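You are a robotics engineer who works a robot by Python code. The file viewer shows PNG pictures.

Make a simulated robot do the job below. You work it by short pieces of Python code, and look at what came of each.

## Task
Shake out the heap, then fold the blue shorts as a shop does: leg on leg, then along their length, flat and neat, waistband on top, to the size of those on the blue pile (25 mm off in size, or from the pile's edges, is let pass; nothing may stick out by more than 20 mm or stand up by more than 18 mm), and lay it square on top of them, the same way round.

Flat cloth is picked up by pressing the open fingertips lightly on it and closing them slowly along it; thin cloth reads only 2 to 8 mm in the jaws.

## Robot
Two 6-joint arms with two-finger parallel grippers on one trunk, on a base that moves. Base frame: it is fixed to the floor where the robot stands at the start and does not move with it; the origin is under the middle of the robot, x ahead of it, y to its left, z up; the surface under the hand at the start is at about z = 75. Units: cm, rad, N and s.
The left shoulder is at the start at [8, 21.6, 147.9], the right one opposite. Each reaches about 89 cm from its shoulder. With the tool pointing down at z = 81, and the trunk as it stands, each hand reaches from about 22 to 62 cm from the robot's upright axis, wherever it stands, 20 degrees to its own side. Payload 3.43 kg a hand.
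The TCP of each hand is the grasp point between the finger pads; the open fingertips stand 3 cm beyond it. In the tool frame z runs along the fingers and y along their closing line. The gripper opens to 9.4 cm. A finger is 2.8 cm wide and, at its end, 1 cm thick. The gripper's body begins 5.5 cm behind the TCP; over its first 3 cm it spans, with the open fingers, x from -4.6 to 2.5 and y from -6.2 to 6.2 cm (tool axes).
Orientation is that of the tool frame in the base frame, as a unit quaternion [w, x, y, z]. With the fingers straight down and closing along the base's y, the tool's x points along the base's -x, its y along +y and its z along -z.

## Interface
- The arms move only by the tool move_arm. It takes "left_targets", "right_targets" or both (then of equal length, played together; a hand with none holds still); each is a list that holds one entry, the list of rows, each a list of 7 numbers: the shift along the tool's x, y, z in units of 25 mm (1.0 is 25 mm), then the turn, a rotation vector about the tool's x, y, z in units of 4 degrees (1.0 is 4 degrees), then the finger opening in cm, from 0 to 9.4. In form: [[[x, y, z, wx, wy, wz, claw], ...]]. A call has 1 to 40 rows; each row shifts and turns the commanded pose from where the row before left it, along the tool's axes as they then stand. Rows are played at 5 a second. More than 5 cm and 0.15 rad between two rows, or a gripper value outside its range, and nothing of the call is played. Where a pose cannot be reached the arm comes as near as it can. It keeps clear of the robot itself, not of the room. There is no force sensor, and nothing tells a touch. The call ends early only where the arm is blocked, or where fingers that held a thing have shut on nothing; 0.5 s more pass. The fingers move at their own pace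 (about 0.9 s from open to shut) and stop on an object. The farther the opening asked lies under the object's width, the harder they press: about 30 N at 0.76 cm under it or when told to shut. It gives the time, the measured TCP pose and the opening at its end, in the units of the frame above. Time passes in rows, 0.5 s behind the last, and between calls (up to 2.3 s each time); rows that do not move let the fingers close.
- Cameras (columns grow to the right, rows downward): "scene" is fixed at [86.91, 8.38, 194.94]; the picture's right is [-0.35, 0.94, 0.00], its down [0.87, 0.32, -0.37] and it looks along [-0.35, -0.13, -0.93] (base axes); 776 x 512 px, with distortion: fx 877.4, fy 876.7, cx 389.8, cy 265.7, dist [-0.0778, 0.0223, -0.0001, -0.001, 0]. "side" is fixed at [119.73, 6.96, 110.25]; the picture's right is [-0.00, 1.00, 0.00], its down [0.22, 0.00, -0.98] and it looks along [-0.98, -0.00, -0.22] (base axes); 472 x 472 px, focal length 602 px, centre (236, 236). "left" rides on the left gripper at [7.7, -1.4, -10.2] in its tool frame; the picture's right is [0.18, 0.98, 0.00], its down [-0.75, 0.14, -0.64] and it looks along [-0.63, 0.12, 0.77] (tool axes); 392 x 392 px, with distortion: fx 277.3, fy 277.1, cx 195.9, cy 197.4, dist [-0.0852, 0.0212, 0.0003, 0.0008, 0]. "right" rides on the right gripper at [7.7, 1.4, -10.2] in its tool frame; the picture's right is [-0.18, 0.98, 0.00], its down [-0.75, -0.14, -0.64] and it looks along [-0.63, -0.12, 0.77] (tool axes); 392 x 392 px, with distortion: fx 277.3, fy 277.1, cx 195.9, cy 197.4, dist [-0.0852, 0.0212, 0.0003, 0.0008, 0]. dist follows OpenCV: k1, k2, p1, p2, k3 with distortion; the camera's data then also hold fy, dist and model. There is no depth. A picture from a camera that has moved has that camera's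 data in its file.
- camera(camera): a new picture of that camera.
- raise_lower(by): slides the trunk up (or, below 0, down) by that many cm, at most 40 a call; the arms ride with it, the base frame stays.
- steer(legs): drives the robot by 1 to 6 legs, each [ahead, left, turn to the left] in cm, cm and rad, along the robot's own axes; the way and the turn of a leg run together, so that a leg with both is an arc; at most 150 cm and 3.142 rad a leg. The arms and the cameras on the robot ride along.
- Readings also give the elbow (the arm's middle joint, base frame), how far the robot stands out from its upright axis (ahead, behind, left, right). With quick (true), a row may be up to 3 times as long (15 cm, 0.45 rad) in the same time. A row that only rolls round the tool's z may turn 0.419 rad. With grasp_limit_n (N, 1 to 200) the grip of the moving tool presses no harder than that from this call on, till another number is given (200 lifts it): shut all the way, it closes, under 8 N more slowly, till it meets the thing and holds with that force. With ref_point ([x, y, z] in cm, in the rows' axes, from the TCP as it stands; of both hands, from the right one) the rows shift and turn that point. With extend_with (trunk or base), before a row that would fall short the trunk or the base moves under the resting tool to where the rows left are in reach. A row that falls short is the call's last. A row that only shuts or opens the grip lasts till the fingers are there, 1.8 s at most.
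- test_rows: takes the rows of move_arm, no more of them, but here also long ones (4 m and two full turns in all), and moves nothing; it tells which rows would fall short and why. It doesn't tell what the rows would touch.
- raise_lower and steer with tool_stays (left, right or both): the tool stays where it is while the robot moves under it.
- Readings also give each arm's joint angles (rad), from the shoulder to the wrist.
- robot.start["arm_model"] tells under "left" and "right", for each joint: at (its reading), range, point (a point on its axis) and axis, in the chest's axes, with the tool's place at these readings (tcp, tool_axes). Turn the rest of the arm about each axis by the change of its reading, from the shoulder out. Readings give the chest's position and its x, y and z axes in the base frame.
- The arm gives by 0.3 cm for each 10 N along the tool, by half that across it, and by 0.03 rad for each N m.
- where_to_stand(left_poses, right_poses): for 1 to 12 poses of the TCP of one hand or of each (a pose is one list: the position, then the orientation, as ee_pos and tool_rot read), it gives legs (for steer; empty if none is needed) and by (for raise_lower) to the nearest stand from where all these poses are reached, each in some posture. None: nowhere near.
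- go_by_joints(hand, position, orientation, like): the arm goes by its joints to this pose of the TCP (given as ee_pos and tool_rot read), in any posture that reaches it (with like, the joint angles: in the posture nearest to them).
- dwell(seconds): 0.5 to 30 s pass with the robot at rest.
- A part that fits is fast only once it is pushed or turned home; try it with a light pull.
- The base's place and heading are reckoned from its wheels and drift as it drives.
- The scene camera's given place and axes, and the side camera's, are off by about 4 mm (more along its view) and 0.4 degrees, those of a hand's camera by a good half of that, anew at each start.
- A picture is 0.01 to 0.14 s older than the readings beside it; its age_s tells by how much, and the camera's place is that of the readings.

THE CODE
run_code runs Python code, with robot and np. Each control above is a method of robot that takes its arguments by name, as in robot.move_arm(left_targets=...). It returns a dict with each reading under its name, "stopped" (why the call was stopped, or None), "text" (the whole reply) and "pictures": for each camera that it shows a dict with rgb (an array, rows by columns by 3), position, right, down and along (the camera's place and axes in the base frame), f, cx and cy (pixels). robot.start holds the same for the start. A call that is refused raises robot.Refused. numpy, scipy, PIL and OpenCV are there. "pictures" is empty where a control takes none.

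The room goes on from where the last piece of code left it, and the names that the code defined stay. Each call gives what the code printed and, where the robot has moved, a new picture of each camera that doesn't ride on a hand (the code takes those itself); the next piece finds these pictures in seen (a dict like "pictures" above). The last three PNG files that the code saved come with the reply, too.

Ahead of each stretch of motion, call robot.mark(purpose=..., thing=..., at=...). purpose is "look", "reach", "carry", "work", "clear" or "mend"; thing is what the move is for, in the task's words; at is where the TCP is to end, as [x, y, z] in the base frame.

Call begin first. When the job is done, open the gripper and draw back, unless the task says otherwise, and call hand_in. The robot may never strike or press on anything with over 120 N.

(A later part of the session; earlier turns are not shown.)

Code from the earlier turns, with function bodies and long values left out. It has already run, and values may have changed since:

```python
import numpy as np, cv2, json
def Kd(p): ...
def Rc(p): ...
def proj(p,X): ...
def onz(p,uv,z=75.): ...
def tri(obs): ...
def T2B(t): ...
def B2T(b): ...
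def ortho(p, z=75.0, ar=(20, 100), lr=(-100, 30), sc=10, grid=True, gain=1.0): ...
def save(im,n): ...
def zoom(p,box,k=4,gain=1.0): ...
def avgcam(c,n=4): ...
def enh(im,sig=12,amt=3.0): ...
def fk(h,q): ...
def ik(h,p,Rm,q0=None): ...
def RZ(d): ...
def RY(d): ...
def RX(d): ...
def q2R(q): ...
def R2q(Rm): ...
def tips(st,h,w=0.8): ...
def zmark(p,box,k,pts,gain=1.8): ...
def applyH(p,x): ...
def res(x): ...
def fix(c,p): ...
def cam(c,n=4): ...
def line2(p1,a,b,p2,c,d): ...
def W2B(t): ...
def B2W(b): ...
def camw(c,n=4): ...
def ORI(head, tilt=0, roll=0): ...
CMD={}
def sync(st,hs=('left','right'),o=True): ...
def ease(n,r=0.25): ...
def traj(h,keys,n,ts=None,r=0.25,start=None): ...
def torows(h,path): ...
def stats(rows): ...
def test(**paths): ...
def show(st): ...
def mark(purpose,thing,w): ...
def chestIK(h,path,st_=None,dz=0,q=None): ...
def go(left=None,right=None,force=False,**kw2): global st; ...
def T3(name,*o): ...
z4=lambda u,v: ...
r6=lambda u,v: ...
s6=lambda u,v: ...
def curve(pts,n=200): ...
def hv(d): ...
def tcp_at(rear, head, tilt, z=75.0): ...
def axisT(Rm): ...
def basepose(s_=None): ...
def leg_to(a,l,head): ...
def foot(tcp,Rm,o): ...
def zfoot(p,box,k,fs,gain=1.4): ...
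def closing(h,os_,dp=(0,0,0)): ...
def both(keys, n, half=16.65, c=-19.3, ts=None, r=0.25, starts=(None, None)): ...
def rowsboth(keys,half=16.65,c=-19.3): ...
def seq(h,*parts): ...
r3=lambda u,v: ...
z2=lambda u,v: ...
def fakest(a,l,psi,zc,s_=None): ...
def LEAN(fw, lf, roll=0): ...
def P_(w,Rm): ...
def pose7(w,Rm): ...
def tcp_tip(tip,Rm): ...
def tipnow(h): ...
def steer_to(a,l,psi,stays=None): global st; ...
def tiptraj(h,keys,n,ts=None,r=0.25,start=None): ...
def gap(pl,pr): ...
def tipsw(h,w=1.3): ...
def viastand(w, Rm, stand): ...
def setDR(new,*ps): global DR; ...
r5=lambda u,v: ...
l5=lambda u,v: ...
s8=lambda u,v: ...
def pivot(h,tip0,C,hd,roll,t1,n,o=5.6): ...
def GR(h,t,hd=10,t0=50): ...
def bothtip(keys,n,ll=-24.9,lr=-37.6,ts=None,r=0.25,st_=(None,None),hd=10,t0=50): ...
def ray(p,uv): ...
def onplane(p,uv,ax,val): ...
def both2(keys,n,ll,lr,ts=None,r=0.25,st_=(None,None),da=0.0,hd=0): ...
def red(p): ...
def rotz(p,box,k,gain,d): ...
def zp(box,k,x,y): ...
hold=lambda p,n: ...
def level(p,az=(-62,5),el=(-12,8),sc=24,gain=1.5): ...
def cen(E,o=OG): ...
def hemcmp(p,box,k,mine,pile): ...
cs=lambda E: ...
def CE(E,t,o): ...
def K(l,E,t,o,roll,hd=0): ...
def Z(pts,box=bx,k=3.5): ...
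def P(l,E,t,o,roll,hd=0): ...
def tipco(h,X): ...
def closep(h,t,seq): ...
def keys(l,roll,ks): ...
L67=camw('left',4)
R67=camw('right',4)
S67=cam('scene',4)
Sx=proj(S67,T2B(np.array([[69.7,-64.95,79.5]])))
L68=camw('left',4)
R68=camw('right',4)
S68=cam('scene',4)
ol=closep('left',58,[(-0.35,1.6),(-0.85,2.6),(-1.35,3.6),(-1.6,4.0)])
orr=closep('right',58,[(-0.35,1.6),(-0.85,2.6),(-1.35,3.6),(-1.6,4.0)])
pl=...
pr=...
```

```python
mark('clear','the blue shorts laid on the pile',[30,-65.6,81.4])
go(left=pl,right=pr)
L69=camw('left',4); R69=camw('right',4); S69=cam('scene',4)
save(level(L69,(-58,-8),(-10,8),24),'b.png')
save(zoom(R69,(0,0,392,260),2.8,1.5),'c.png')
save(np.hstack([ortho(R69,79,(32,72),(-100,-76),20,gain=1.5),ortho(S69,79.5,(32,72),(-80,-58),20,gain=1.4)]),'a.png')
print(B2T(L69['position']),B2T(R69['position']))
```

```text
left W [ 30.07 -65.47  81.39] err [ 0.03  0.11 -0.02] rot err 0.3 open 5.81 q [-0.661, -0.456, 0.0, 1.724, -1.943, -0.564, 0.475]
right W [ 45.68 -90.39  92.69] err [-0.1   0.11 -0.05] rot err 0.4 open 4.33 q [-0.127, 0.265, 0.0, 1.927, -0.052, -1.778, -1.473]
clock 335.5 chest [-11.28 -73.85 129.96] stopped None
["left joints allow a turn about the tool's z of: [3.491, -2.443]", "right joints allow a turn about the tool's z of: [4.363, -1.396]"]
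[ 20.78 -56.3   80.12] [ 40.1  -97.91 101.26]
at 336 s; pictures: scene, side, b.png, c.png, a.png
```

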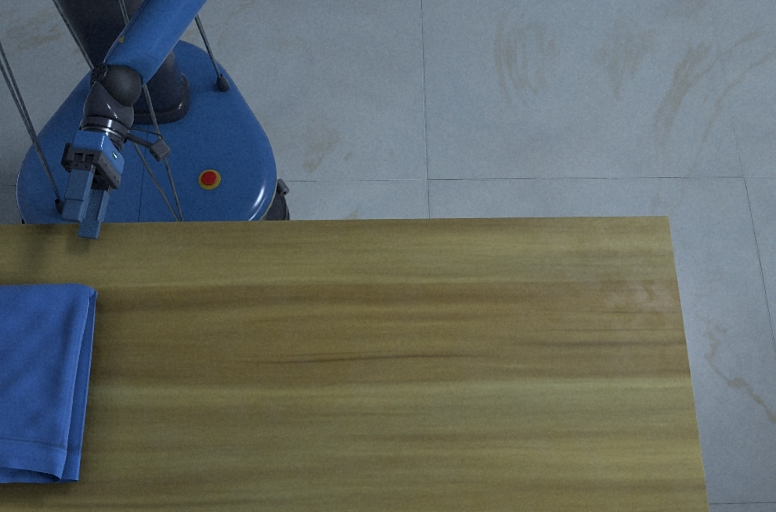

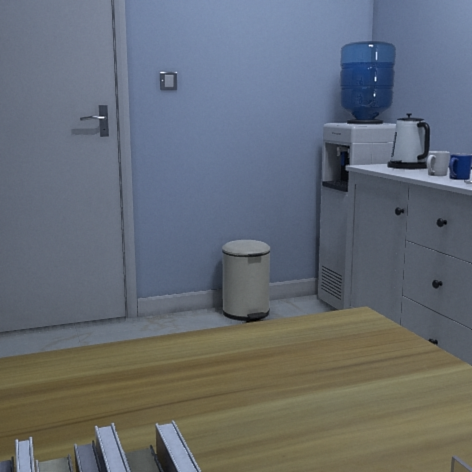

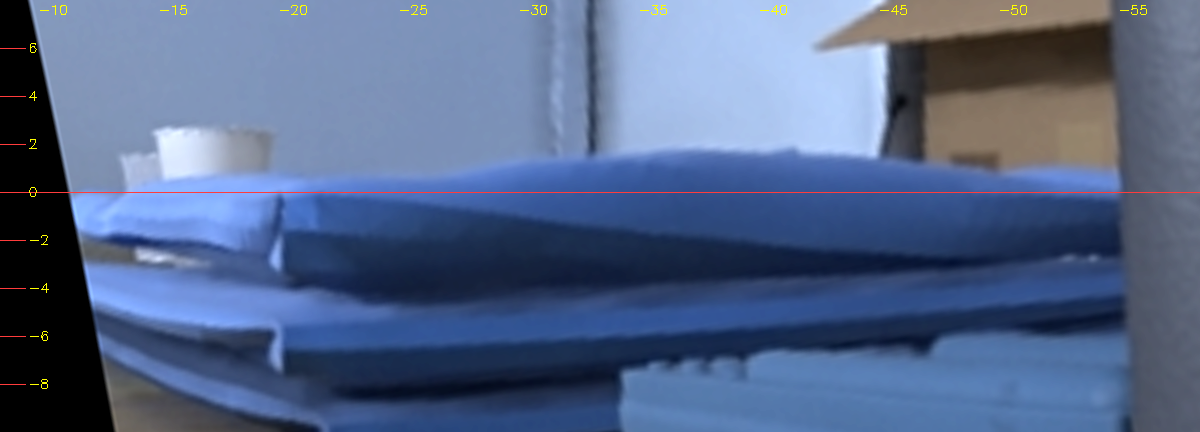

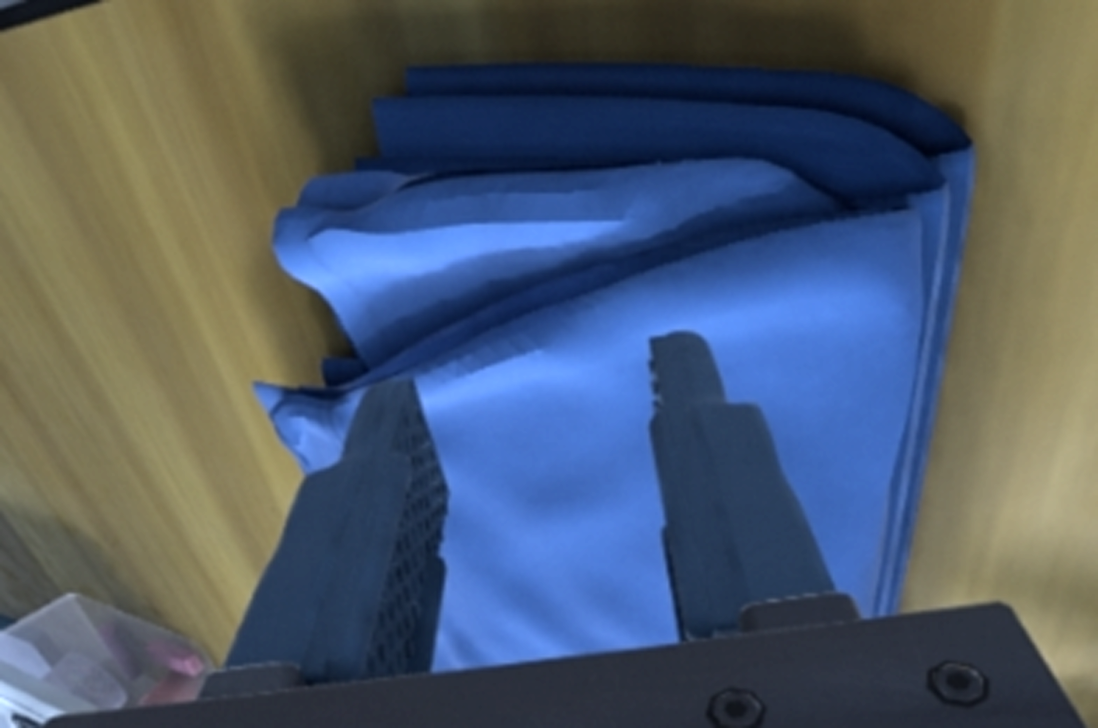

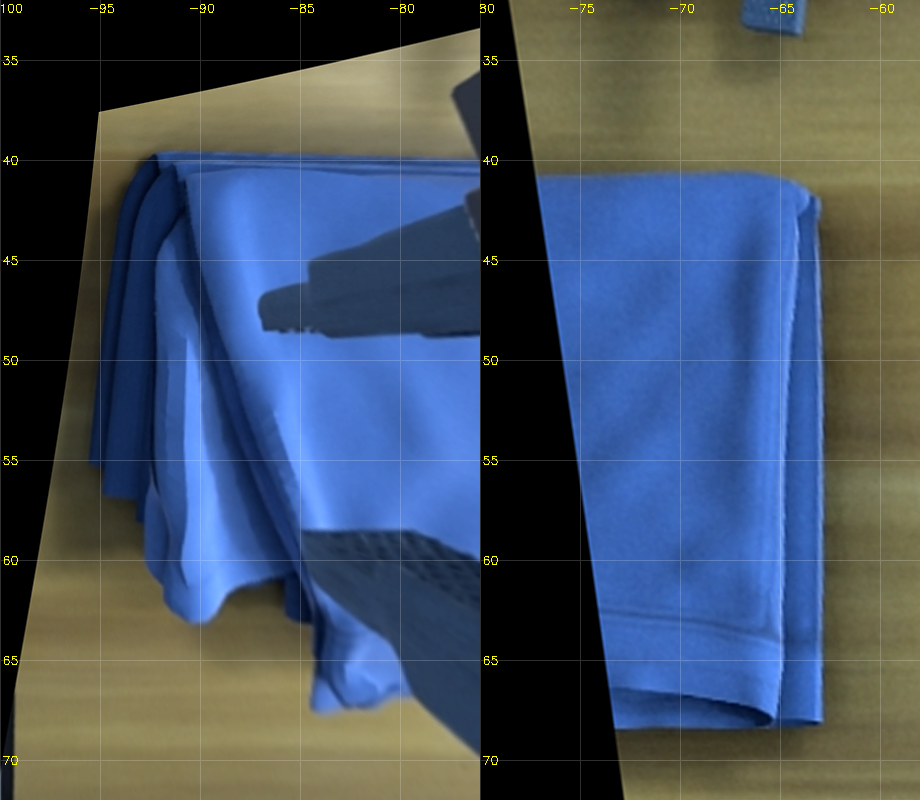

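```python
save(zoom(R68,(50,0,190,120),7,1.7),'b.png')
save(zoom(R69,(80,20,260,170),6,1.7),'c.png')
print(B2T(R68['position']))
T3('flap bright tip',(R68,(197/2.8,98/2.8)),(R69,(310/2.8,237/2.8)))
T3('flap lobe',(R68,(190/2.8,70/2.8)),(R69,(278/2.8,212/2.8)))
T3('lower',(R68,(262/2.8,34/2.8)),(R69,(308/2.8,180/2.8)))
T3('band R tip',(R68,(283/2.8,253/2.8)),(R69,(254/2.8,382/2.8)))
T3('band R lump',(R68,(266/2.8,280/2.8)),(R69,(275/2.8,410/2.8)))
```

```text
[ 31.27 -93.24  85.05]
flap bright tip [ 59.41 -91.27  80.79] [0.0, 0.0]
flap lobe [ 60.76 -92.02  80.45] [0.07, 0.07]
lower [ 61.41 -92.36  77.75] [0.01, 0.01]
band R tip [ 68.08 -83.98  78.42] [0.08, 0.08]
band R lump [ 65.62 -83.7   79.98] [0.04, 0.04]
at 336 s; pictures: b.png, c.png
```

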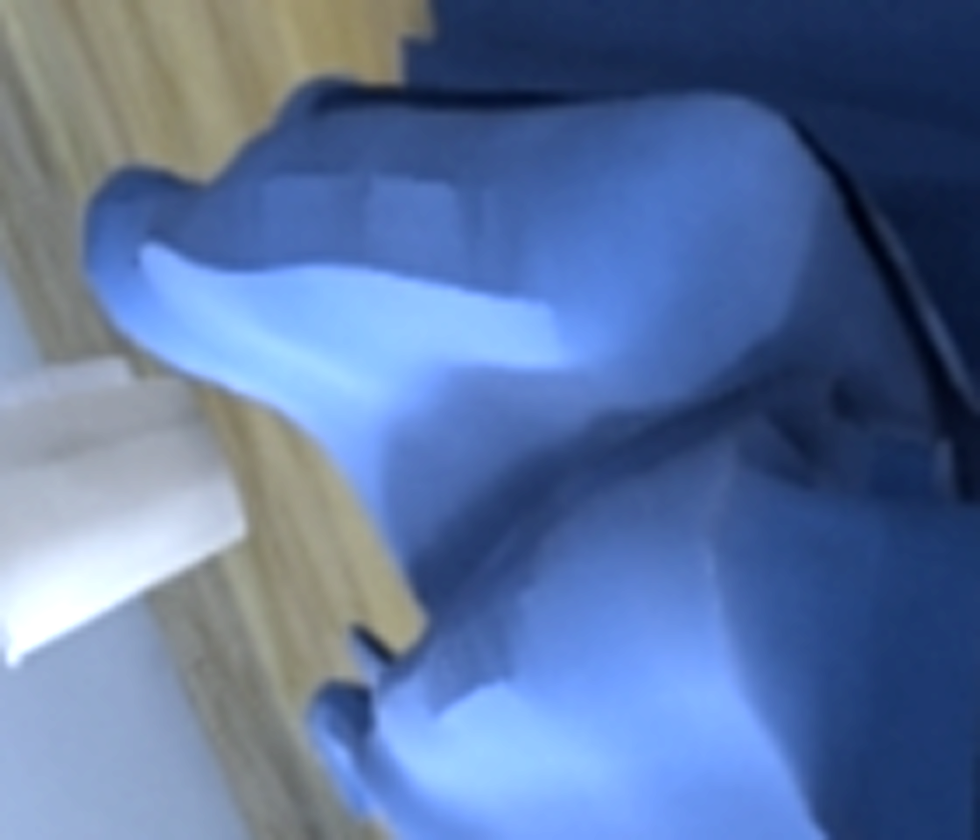

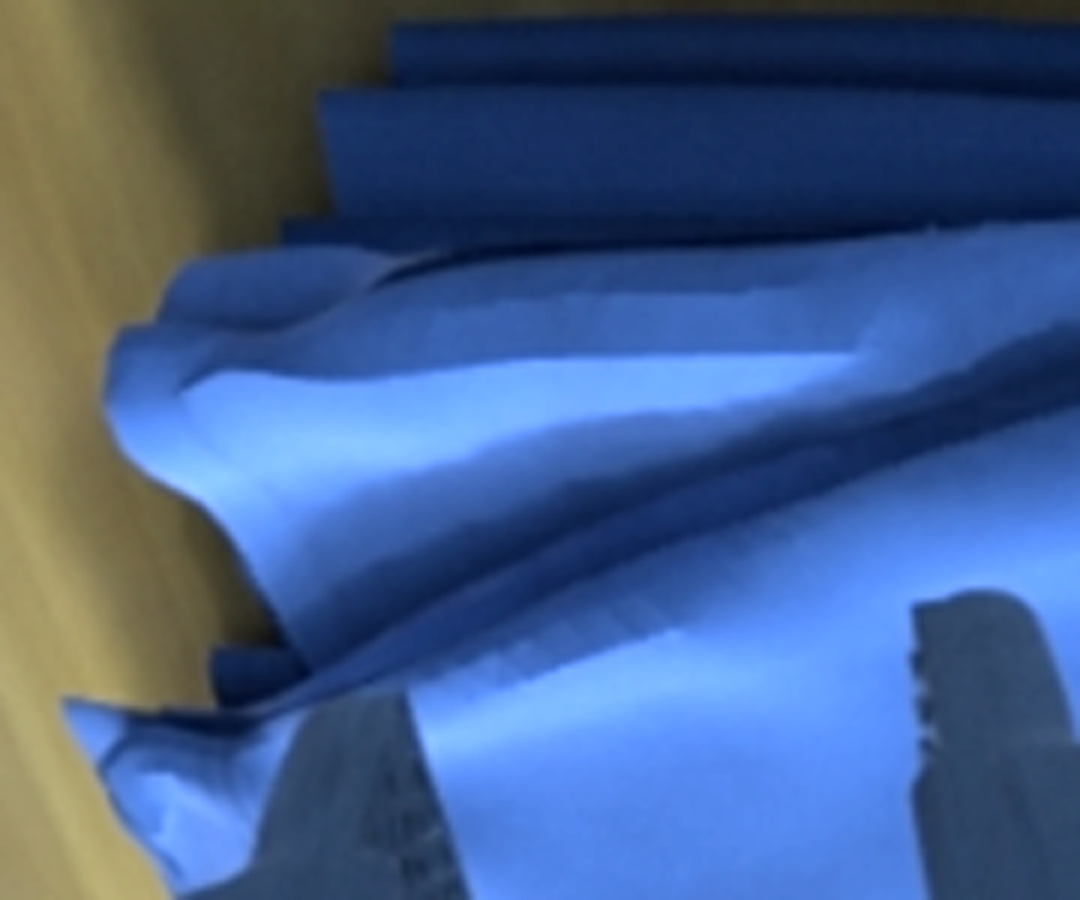

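```python
RP=ORI(90,3,-90)
print(B2T(RP[:,0]),B2T(RP[:,1]),B2T(RP[:,2]))
pl=tiptraj('left',[([35.5,-66.5,86.5],ORI(-4,68,-90),4.0),([48,-68,88],ORI(0,45,-90),1.5),([61.5,-69,84.5],ORI(0,27,-90),0),([65,-69,81.5],ORI(0,25,-90),0),([65,-69,78.98],ORI(0,25,-90),0)],26,ts=[0.22,0.45,0.7,0.85,1.0])
pr=tiptraj('right',[([56.5,-91.1,85.0],ORI(0,2,8),4.6),([57.4,-91.2,81.5],RP,4.6),([57.4,-91.2,78.64],RP,4.6)],26,ts=[0.62,0.8,1.0])
test(left=pl,right=pr)
for a_,b_ in zip(pl,pr):
    out=[]
    p,Rm,o=a_; t=B2W(p+3*Rm[:,2]); d=B2T(Rm[:,2]); n=np.array([-d[2],0,d[0]])
    print(t,t-n*(o/2+1),B2W(b_[0]+3*b_[1][:,2]))
print(chestIK('left',pl)[::5]); print(chestIK('right',pr)[::5])
```

```text
[-1.  0. -0.] [-0.    1.    0.05] [ 0.    0.05 -1.  ]
left_targets 26 (np.float64(3.31), np.float64(0.084))
right_targets 26 (np.float64(1.08), np.float64(0.112))
every row is in reach
[ 33.01 -66.01  81.67] [ 32.66 -66.01  77.79] [ 47.34 -90.52  90.  ]
[ 33.08 -66.02  82.31] [ 32.62 -66.02  78.53] [ 47.79 -90.54  89.98]
[ 33.24 -66.06  83.09] [ 32.66 -66.06  79.43] [ 48.36 -90.58  89.93]
[ 33.52 -66.12  83.97] [ 32.81 -66.12  80.48] [ 49.02 -90.61  89.85]
[ 33.97 -66.21  84.9 ] [ 33.11 -66.21  81.6 ] [ 49.78 -90.66  89.71]
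[ 34.61 -66.33  85.77] [ 33.61 -66.33  82.71] [ 50.6 -90.7  89.5]
[ 35.43 -66.49  86.46] [ 34.31 -66.49  83.66] [ 51.46 -90.75  89.21]
[ 36.85 -66.7   86.94] [ 35.62 -66.7   84.46] [ 52.28 -90.8   88.85]
[ 39.26 -67.02  87.36] [ 37.96 -67.02  85.22] [ 53.04 -90.85  88.45]
[ 42.23 -67.38  87.7 ] [ 40.92 -67.38  85.88] [ 53.74 -90.89  88.  ]
[ 45.34 -67.73  87.93] [ 44.05 -67.73  86.41] [ 54.38 -90.94  87.51]
[ 48.16 -68.01  88.  ] [ 46.92 -68.01  86.77] [ 54.95 -90.98  86.99]
[ 50.9  -68.26  87.77] [ 49.7  -68.26  86.71] [ 55.47 -91.01  86.45]
[ 53.8  -68.52  87.2 ] [ 52.65 -68.52  86.31] [ 55.93 -91.05  85.89]
[ 56.62 -68.75  86.43] [ 55.54 -68.75  85.68] [ 56.32 -91.08  85.31]
[ 59.15 -68.92  85.55] [ 58.15 -68.92  84.94] [ 56.66 -91.12  84.68]
[ 61.15 -69.    84.68] [ 60.24 -69.    84.2 ] [ 56.98 -91.15  83.78]
[ 62.69 -69.    83.82] [ 61.8  -69.    83.37] [ 57.24 -91.18  82.75]
[ 64.08 -69.    82.83] [ 63.18 -69.    82.4 ] [ 57.39 -91.2   81.78]
[ 64.91 -69.    81.86] [ 64.01 -69.    81.44] [ 57.4 -91.2  81. ]
[ 65.   -69.    81.09] [ 64.09 -69.    80.67] [ 57.4  -91.2   80.35]
[ 65.   -69.    80.45] [ 64.09 -69.    80.03] [ 57.4  -91.2   79.82]
[ 65.   -69.    79.93] [ 64.09 -69.    79.51] [ 57.4  -91.2   79.39]
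[ 65.   -69.    79.52] [ 64.09 -69.    79.1 ] [ 57.4  -91.2   79.06]
[ 65.  -69.   79.2] [ 64.09 -69.    78.78] [ 57.4  -91.2   78.81]
[ 65.   -69.    78.98] [ 64.09 -69.    78.56] [ 57.4  -91.2   78.64]
[[-0.68 -0.46  1.76 -1.84 -0.56  0.37  0.  ]
 [-0.66 -0.44  2.05 -1.   -0.66 -0.49  0.  ]
 [-0.45  0.    1.99 -0.36 -1.2  -1.13  0.  ]
 [-0.32  0.52  1.33 -0.17 -1.33 -1.26  0.  ]
 [-0.28  0.83  0.67 -0.13 -1.09 -1.26  0.  ]
 [-0.28  0.86  0.54 -0.14 -0.98 -1.24  0.  ]]
[[-0.13  0.28  1.91 -0.06 -1.78 -1.44  0.  ]
 [-0.13  0.41  1.71 -0.1  -1.81 -1.08  0.  ]
 [-0.11  0.6   1.36 -0.08 -1.8  -0.54  0.  ]
 [-0.07  0.76  0.99  0.   -1.72 -0.05  0.  ]
 [-0.05  0.83  0.72  0.05 -1.55  0.05  0.  ]
 [-0.05  0.85  0.63  0.05 -1.48  0.04  0.  ]]
at 336 s; pictures: scene, side
```

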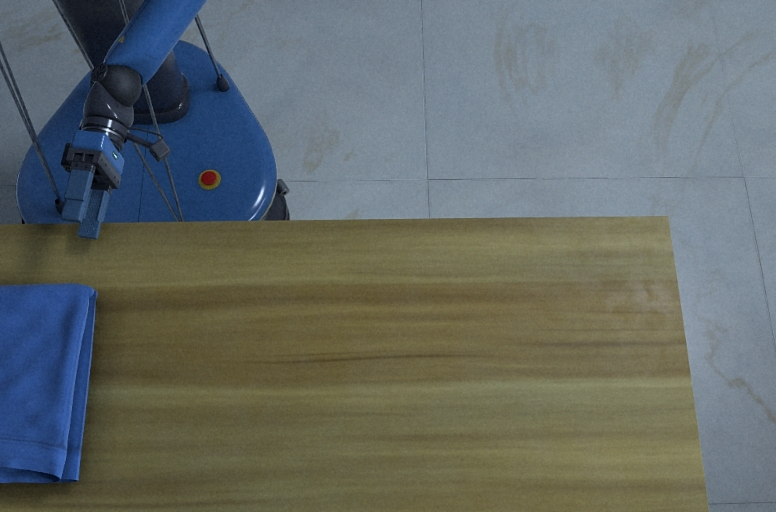

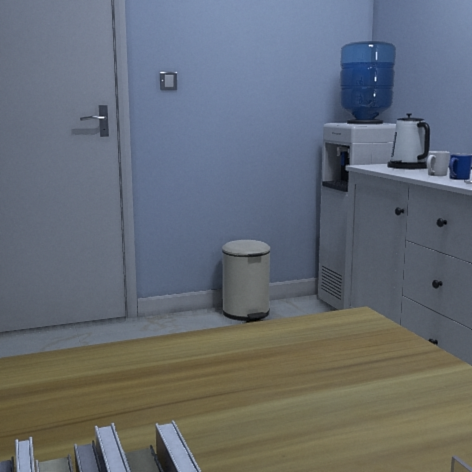

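```python
pl=tiptraj('left',[([35.5,-66.5,86.5],ORI(-4,68,-90),4.0),([48,-68,88],ORI(0,45,-90),1.5),([61,-69,84.5],ORI(0,27,-90),0),([64.3,-69,81.5],ORI(0,25,-90),0),([64.3,-69,79.05],ORI(0,25,-90),0)],26,ts=[0.22,0.45,0.7,0.85,1.0])
mark('work','the blue shorts: hold the band and tug the hem corner flat',[57.4,-91.4,81.6])
go(left=pl,right=pr)
L70=camw('left',4); R70=camw('right',4); S70=cam('scene',4)
save(zoom(L70,(0,0,392,260),2.8,1.5),'b.png')
save(zoom(R70,(60,20,340,260),3.5,1.6),'c.png')
save(ortho(S70,79.5,(32,72),(-80,-58),20,gain=1.4),'a.png')
```

```text
left W [ 63.11 -68.97  81.98] err [0.08 0.03 0.21] rot err 0.4 open 0.0 q [-0.278, 0.808, 0.0, 0.656, -0.133, -1.04, -1.25]
right W [ 57.33 -91.25  81.63] err [-0.07  0.1  -0.01] rot err 0.5 open 4.64 q [-0.058, 0.836, 0.0, 0.653, 0.045, -1.482, 0.047]
clock 341.1 chest [-11.31 -73.85 129.97] stopped None
["left joints allow a turn about the tool's z of: [1.745, -4.189]", "right joints allow a turn about the tool's z of: [2.967, -2.967]"]
at 341 s; pictures: scene, side, b.png, c.png, a.png
```

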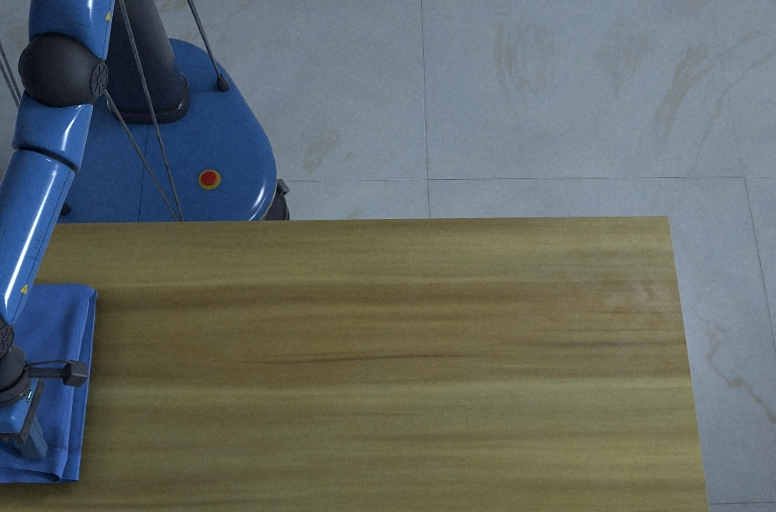

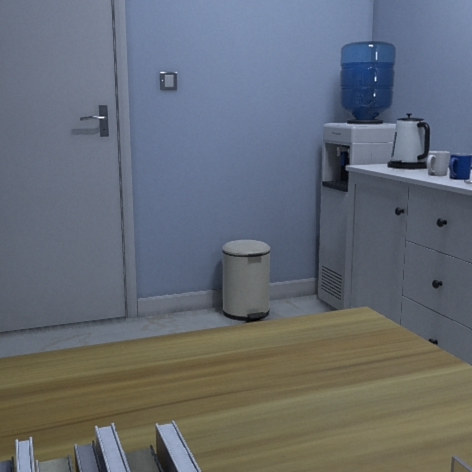

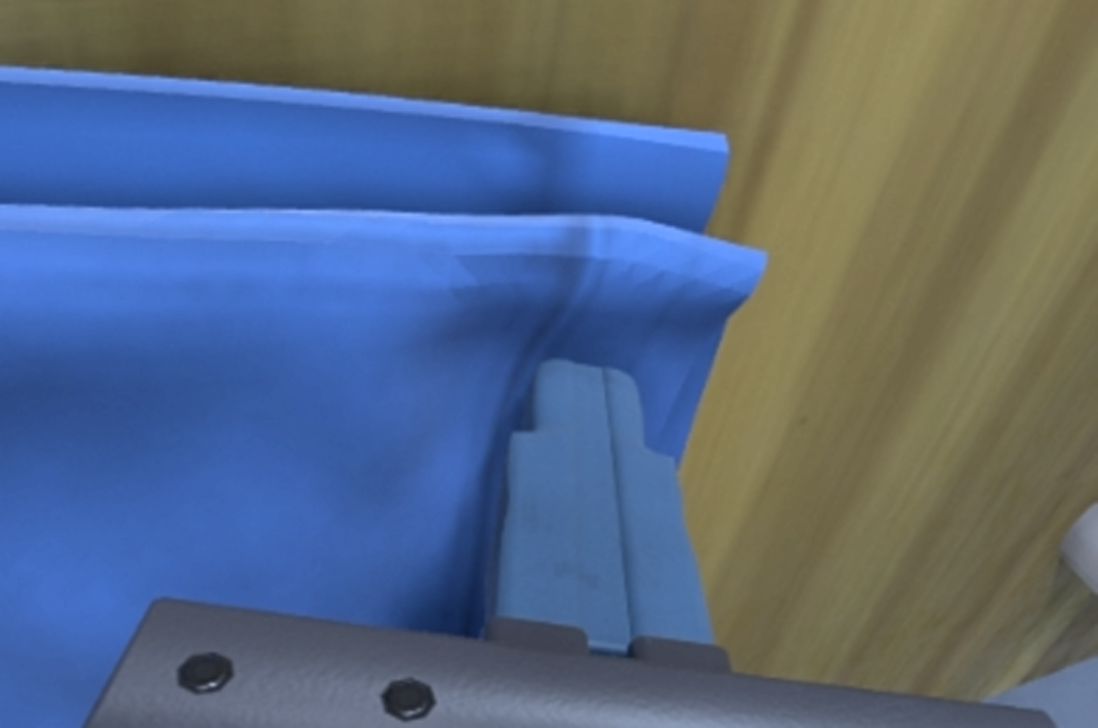

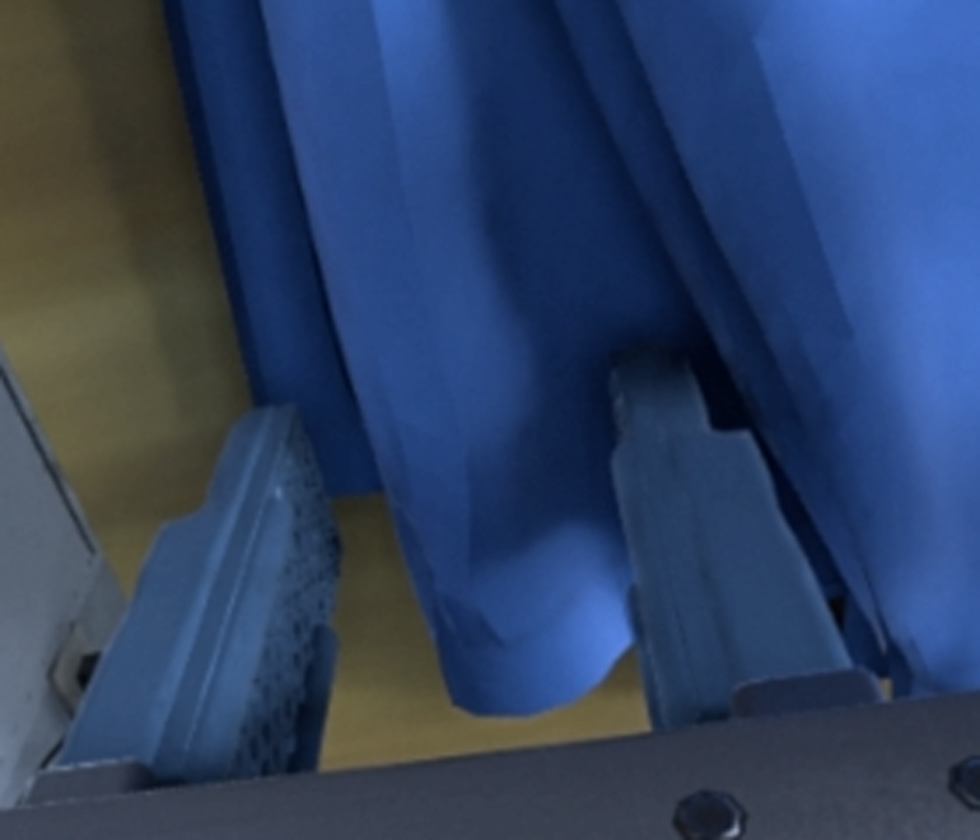

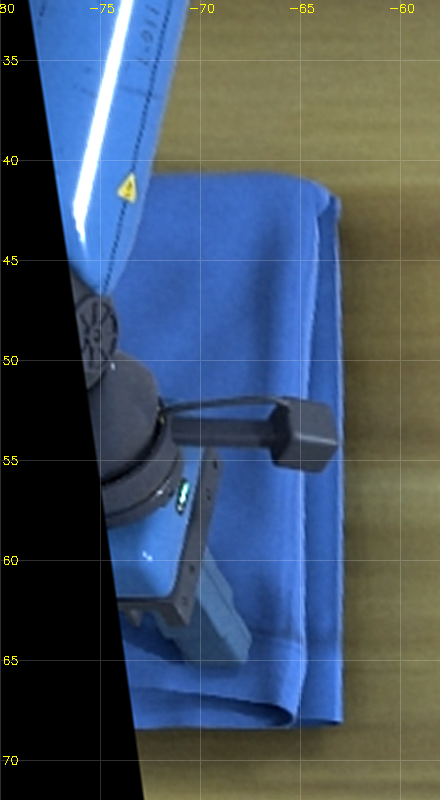

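```python
def PW(w,Rm,o): return (W2B(np.array(w,float))-3*Rm[:,2],Rm,o)
pr=[PW([57.4,l,z],RP,o) for l,z,o in [(-91.2,78.62,4.0),(-91.22,78.6,3.4),(-91.27,78.6,2.8),(-91.33,78.6,2.2),(-91.4,78.6,1.6),(-91.45,78.6,1.0),(-91.5,78.62,0),(-91.5,78.65,0)]]
go(right=pr)
R71=camw('right',4)
save(zoom(R71,(60,20,340,260),3.5,1.6),'c.png')
```

```text
left W [ 63.13 -68.97  81.96] err [0.1  0.03 0.19] rot err 0.4 open 0.0 q [-0.278, 0.812, 0.0, 0.648, -0.133, -1.037, -1.248]
right W [ 57.31 -91.46  81.64] err [-0.09  0.2  -0.01] rot err 0.2 open 0.65 q [-0.051, 0.843, 0.0, 0.637, 0.052, -1.48, 0.04]
clock 348.7 chest [-11.34 -73.81 129.96] stopped None
["right joints allow a turn about the tool's z of: [2.967, -2.967]"]
at 349 s; pictures: scene, side, c.png
```

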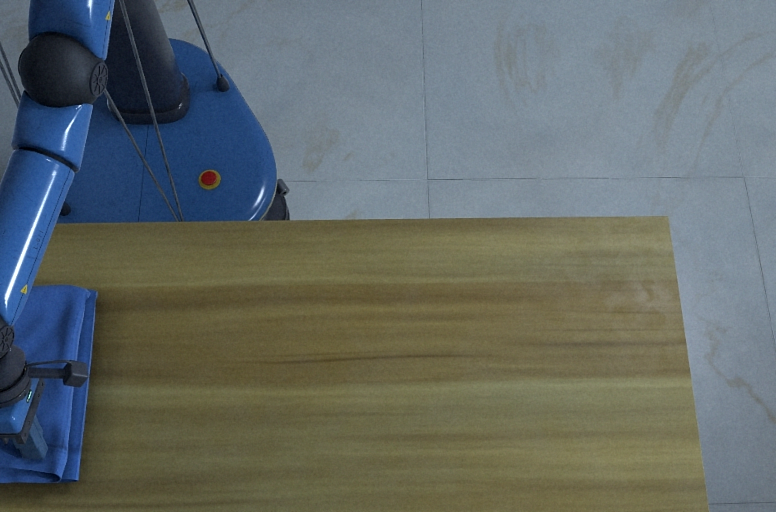

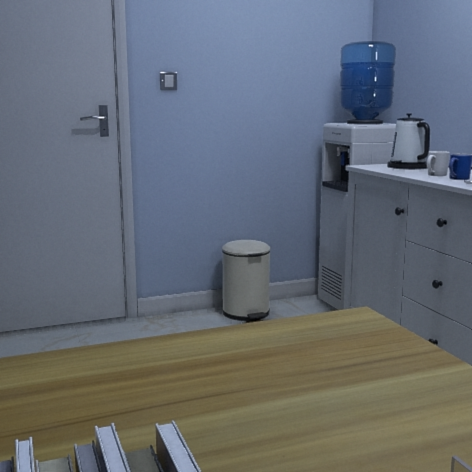

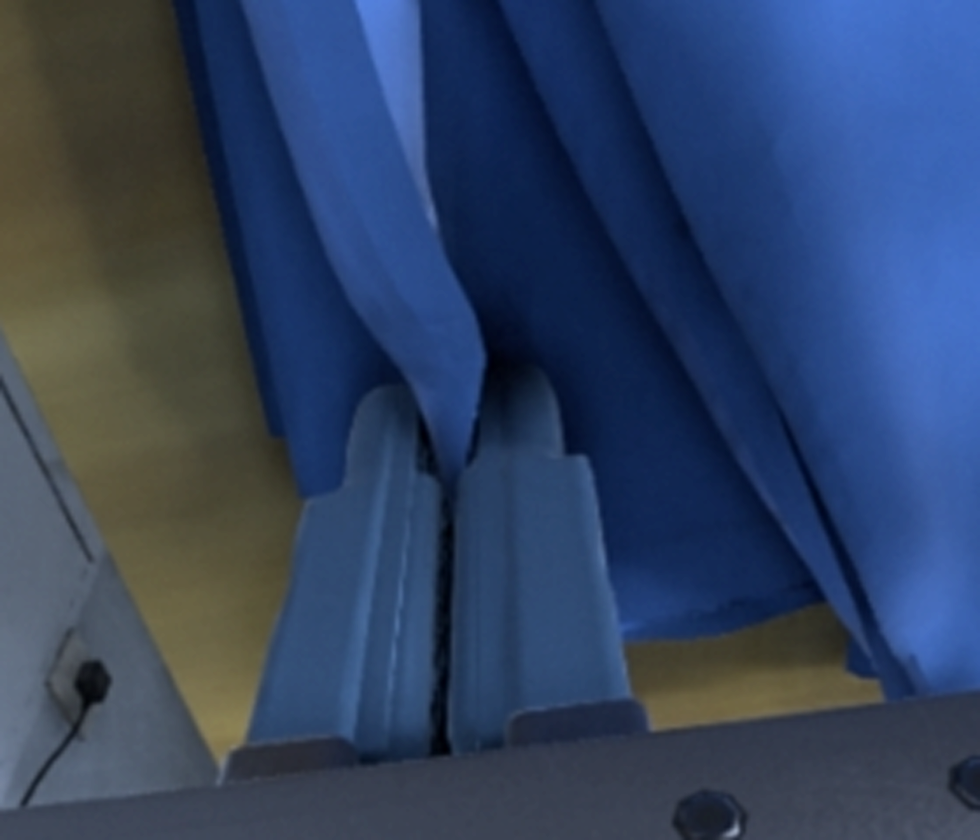

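```python
S71=cam('scene',6); L71=camw('left',4)
save(np.hstack([ortho(S70,79.5,(36,72),(-80,-58),24,gain=1.4),ortho(S71,79.5,(36,72),(-80,-58),24,gain=1.4)]),'a.png')
save(np.hstack([ortho(R70,79.3,(40,66),(-100,-78),24,gain=1.6),ortho(R71,79.3,(40,66),(-100,-78),24,gain=1.6)]),'c.png')
save(np.vstack([zoom(L70,(0,0,392,160),2.8,1.5),zoom(L71,(0,0,392,160),2.8,1.5)]),'b.png')
```

```text
at 349 s; pictures: a.png, c.png, b.png
```

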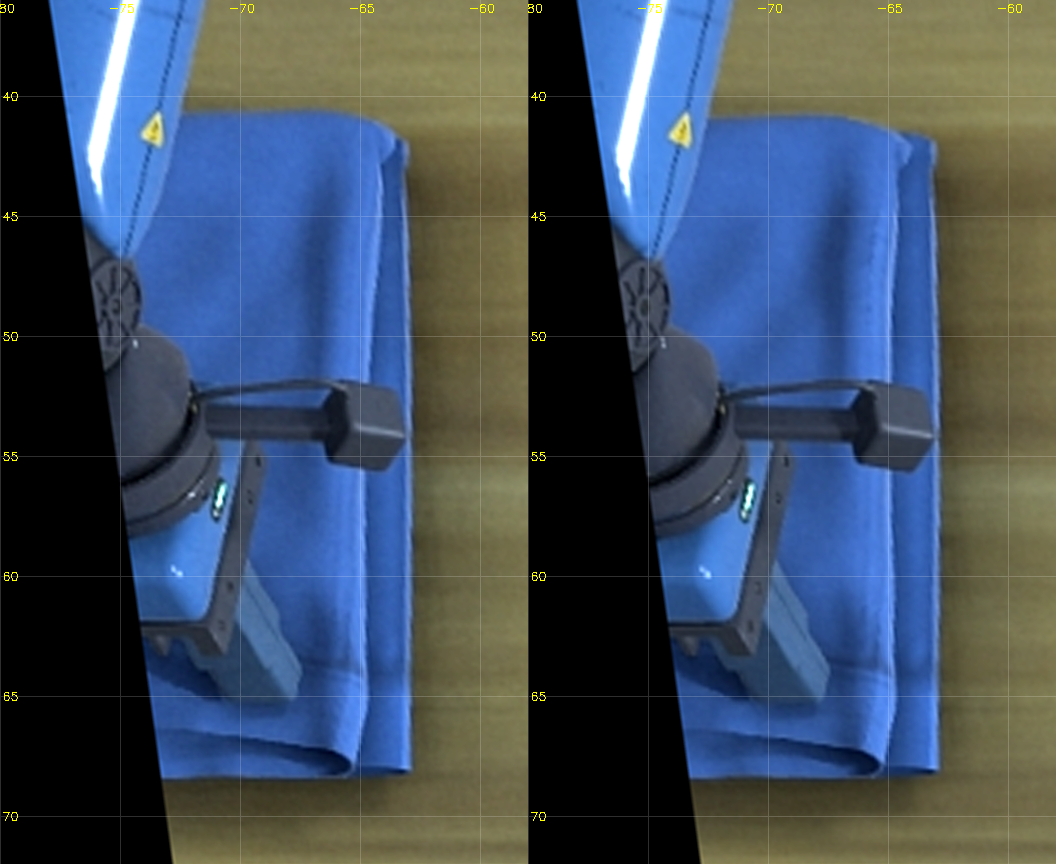

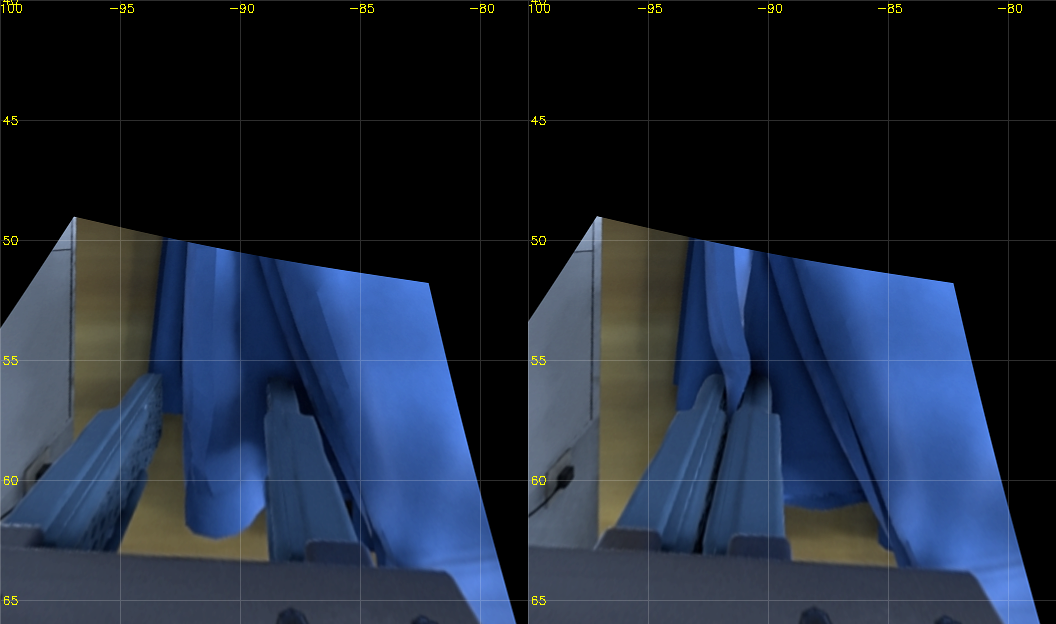

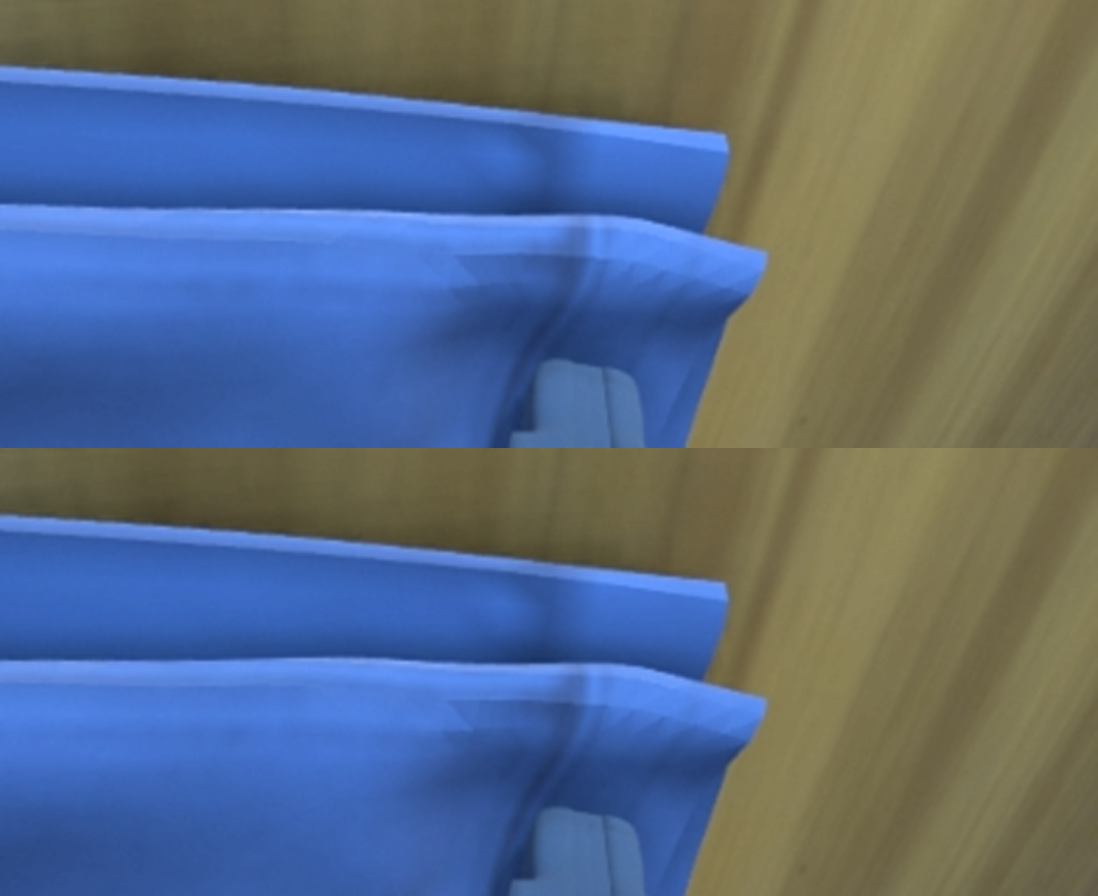

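```python
pr=[PW([57.4,l,z],RP,o) for l,z,o in [(-91.55,78.9,1.5),(-91.8,79.2,2.4),(-92.2,79.4,3.3),(-92.65,79.5,4.2),(-93.15,79.55,4.6),(-93.6,79.6,4.6),(-93.95,79.6,4.6),(-94.2,79.6,4.6)]]
go(right=pr)
R72=camw('right',4); S72=cam('scene',4)
save(zoom(R72,(60,0,392,260),3.2,1.6),'b.png')
save(np.hstack([ortho(R72,79.3,(44,68),(-100,-78),24,gain=1.6),ortho(S72,79.5,(38,70),(-80,-58),18,gain=1.4)]),'c.png')
```

```text
left W [ 63.15 -68.99  81.95] err [0.11 0.01 0.18] rot err 0.2 open 0.0 q [-0.278, 0.812, 0.0, 0.648, -0.134, -1.038, -1.248]
right W [ 57.28 -94.22  82.5 ] err [-0.12  0.13 -0.1 ] rot err 0.2 open 4.64 q [-0.007, 0.826, 0.0, 0.7, 0.049, -1.527, 0.0]
clock 350.6 chest [-11.31 -73.85 129.96] stopped None
["right joints allow a turn about the tool's z of: [2.967, -2.967]"]
at 351 s; pictures: scene, side, b.png, c.png
```

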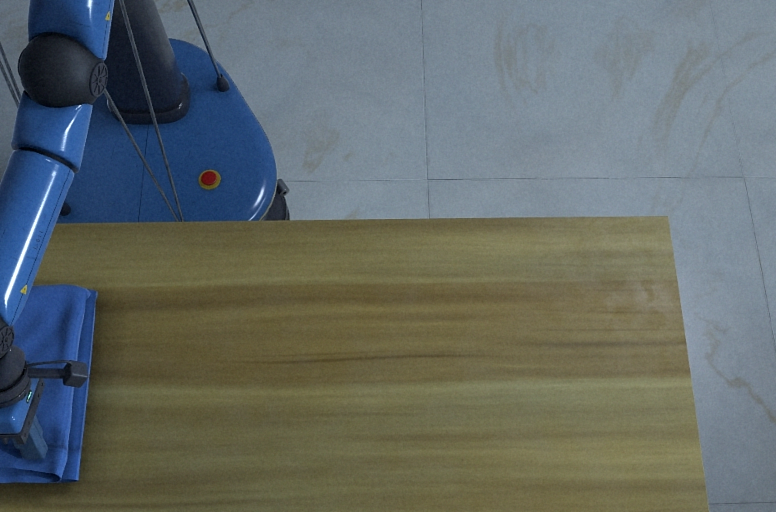

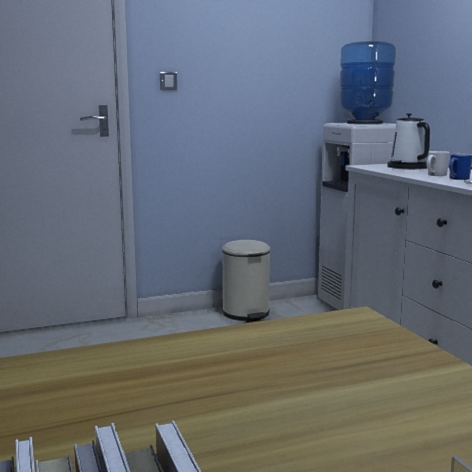

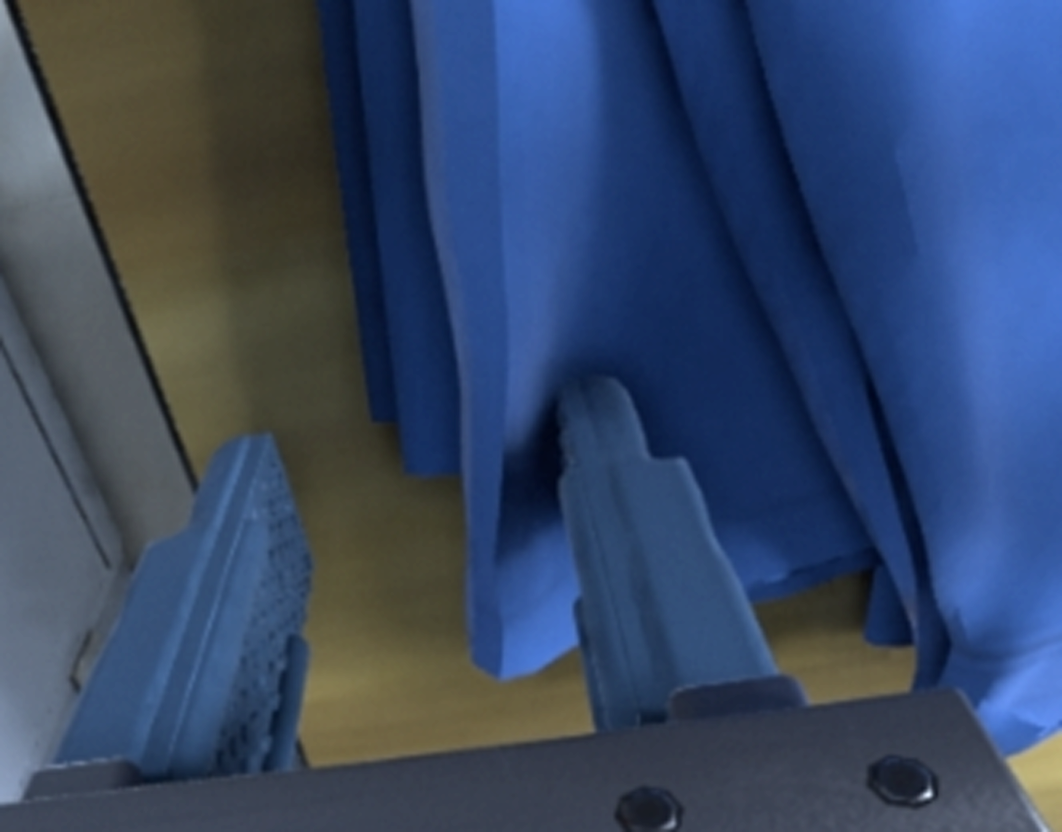

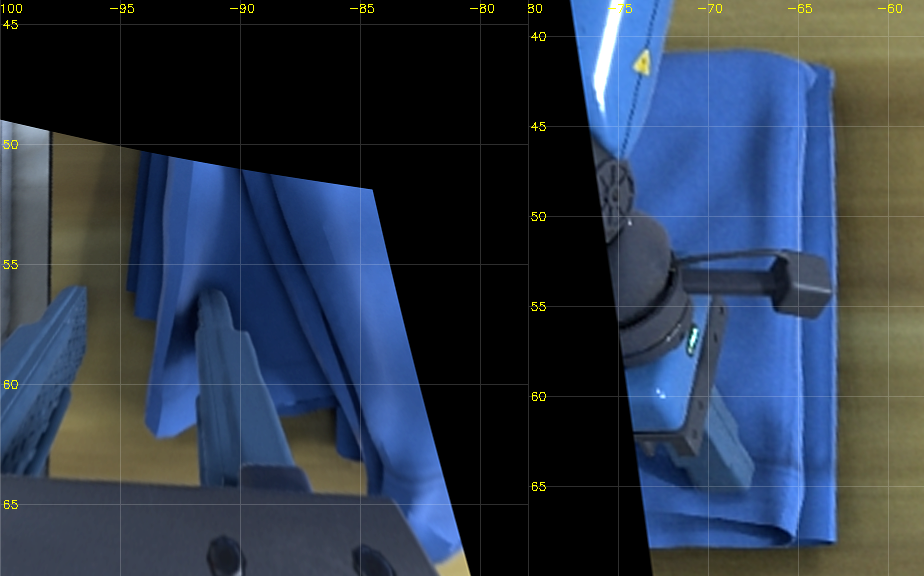

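```python
seq=[(57.5,-94.6,79.6),(57.6,-95.0,79.5),(57.7,-95.35,79.3),(57.8,-95.55,79.0),(57.8,-95.6,78.78),(57.8,-95.6,78.66),(57.8,-95.6,78.9),(57.7,-95.55,79.8)]
pr=[PW(w,RP,4.6) for w in seq]
pr+=tiptraj('right',[([56.3,-94.8,83.5],ORI(0,2,15),4.6),([50.5,-91.5,88.5],ORI(0,14,90),4.6)],14,start=pr[-1],ts=[0.33,1.0])
test(right=pr)
go(right=pr)
R73=camw('right',4); S73=cam('scene',4)
save(zoom(R73,(0,0,392,260),2.8,1.6),'b.png')
save(np.hstack([ortho(R73,79.3,(36,72),(-100,-78),22,gain=1.6),ortho(S73,79.5,(36,72),(-80,-58),22,gain=1.4)]),'c.png')
print(B2T(R73['position']))
```

```text
right_targets 22 (np.float64(1.18), np.float64(0.174))
every row is in reach
Traceback (most recent call last):
  File "code174", line 5, in <module>
    go(right=pr)
    ~~^^^^^^^^^^
  File "code12", line 12, in go
    st=robot.move_arm(**kw,**kw2)
Refused: row 14 steps farther than a row can; nothing moved
at 351 s; pictures: scene, side
```

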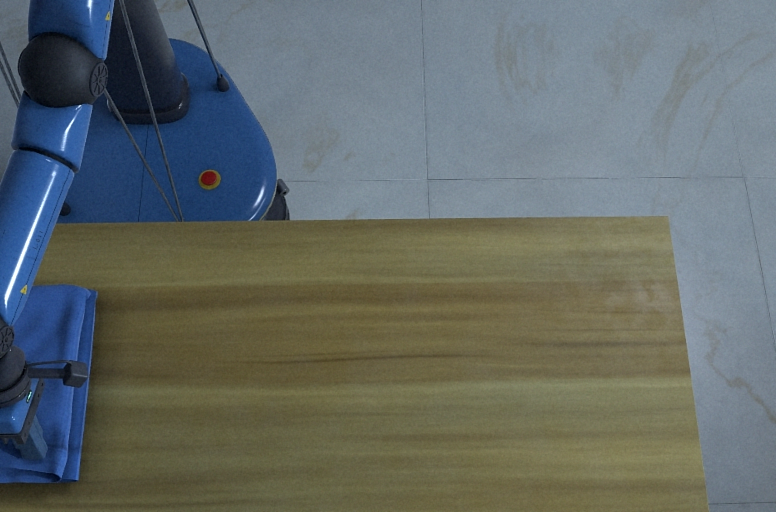

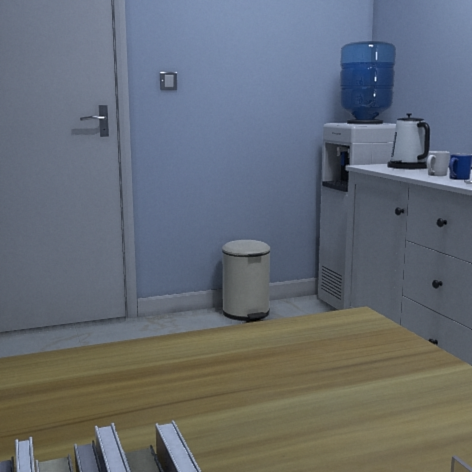

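```python
pr=[PW(w,RP,4.6) for w in seq]
pr+=tiptraj('right',[([56.3,-94.8,83.5],ORI(0,2,20),4.6),([50.5,-91.5,88.5],ORI(0,14,90),4.6)],17,start=pr[-1],ts=[0.33,1.0])
pl=[CMD['left']]*7+tiptraj('left',[([63.5,-69.1,82.5],ORI(0,25,-90),0),([54,-71,86],ORI(0,25,-90),0),([44,-73.3,85],ORI(0,25,-90),0)],18,ts=[0.3,0.65,1.0])
test(left=pl,right=pr)
go(left=pl,right=pr)
R73=camw('right',4); S73=cam('scene',4); L73=camw('left',4)
save(zoom(L73,(0,0,392,260),2.8,1.6),'a.png')
save(zoom(R73,(0,0,392,260),2.8,1.6),'b.png')
save(np.hstack([ortho(R73,79.3,(36,72),(-100,-78),22,gain=1.6),ortho(S73,79.5,(36,72),(-80,-58),22,gain=1.4)]),'c.png')
print(B2T(R73['position']))
```

```text
left_targets 25 (np.float64(2.49), np.float64(0.0))
right_targets 25 (np.float64(0.99), np.float64(0.134))
every row is in reach
left W [ 42.82 -73.17  87.7 ] err [ 0.08  0.13 -0.02] rot err 0.2 open 0.0 q [-0.506, 0.25, 0.0, 1.775, -0.206, -1.632, -1.117]
right W [ 49.7  -91.35  91.23] err [-0.08  0.15 -0.18] rot err 0.2 open 4.64 q [-0.089, 0.44, 0.0, 1.646, -0.024, -1.843, -1.497]
clock 356.2 chest [-11.23 -73.86 129.96] stopped None
["left joints allow a turn about the tool's z of: [1.745, -4.014]", "right joints allow a turn about the tool's z of: [4.363, -1.396]"]
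[ 45.66 -98.87 100.64]
at 356 s; pictures: scene, side, a.png, b.png, c.png
```

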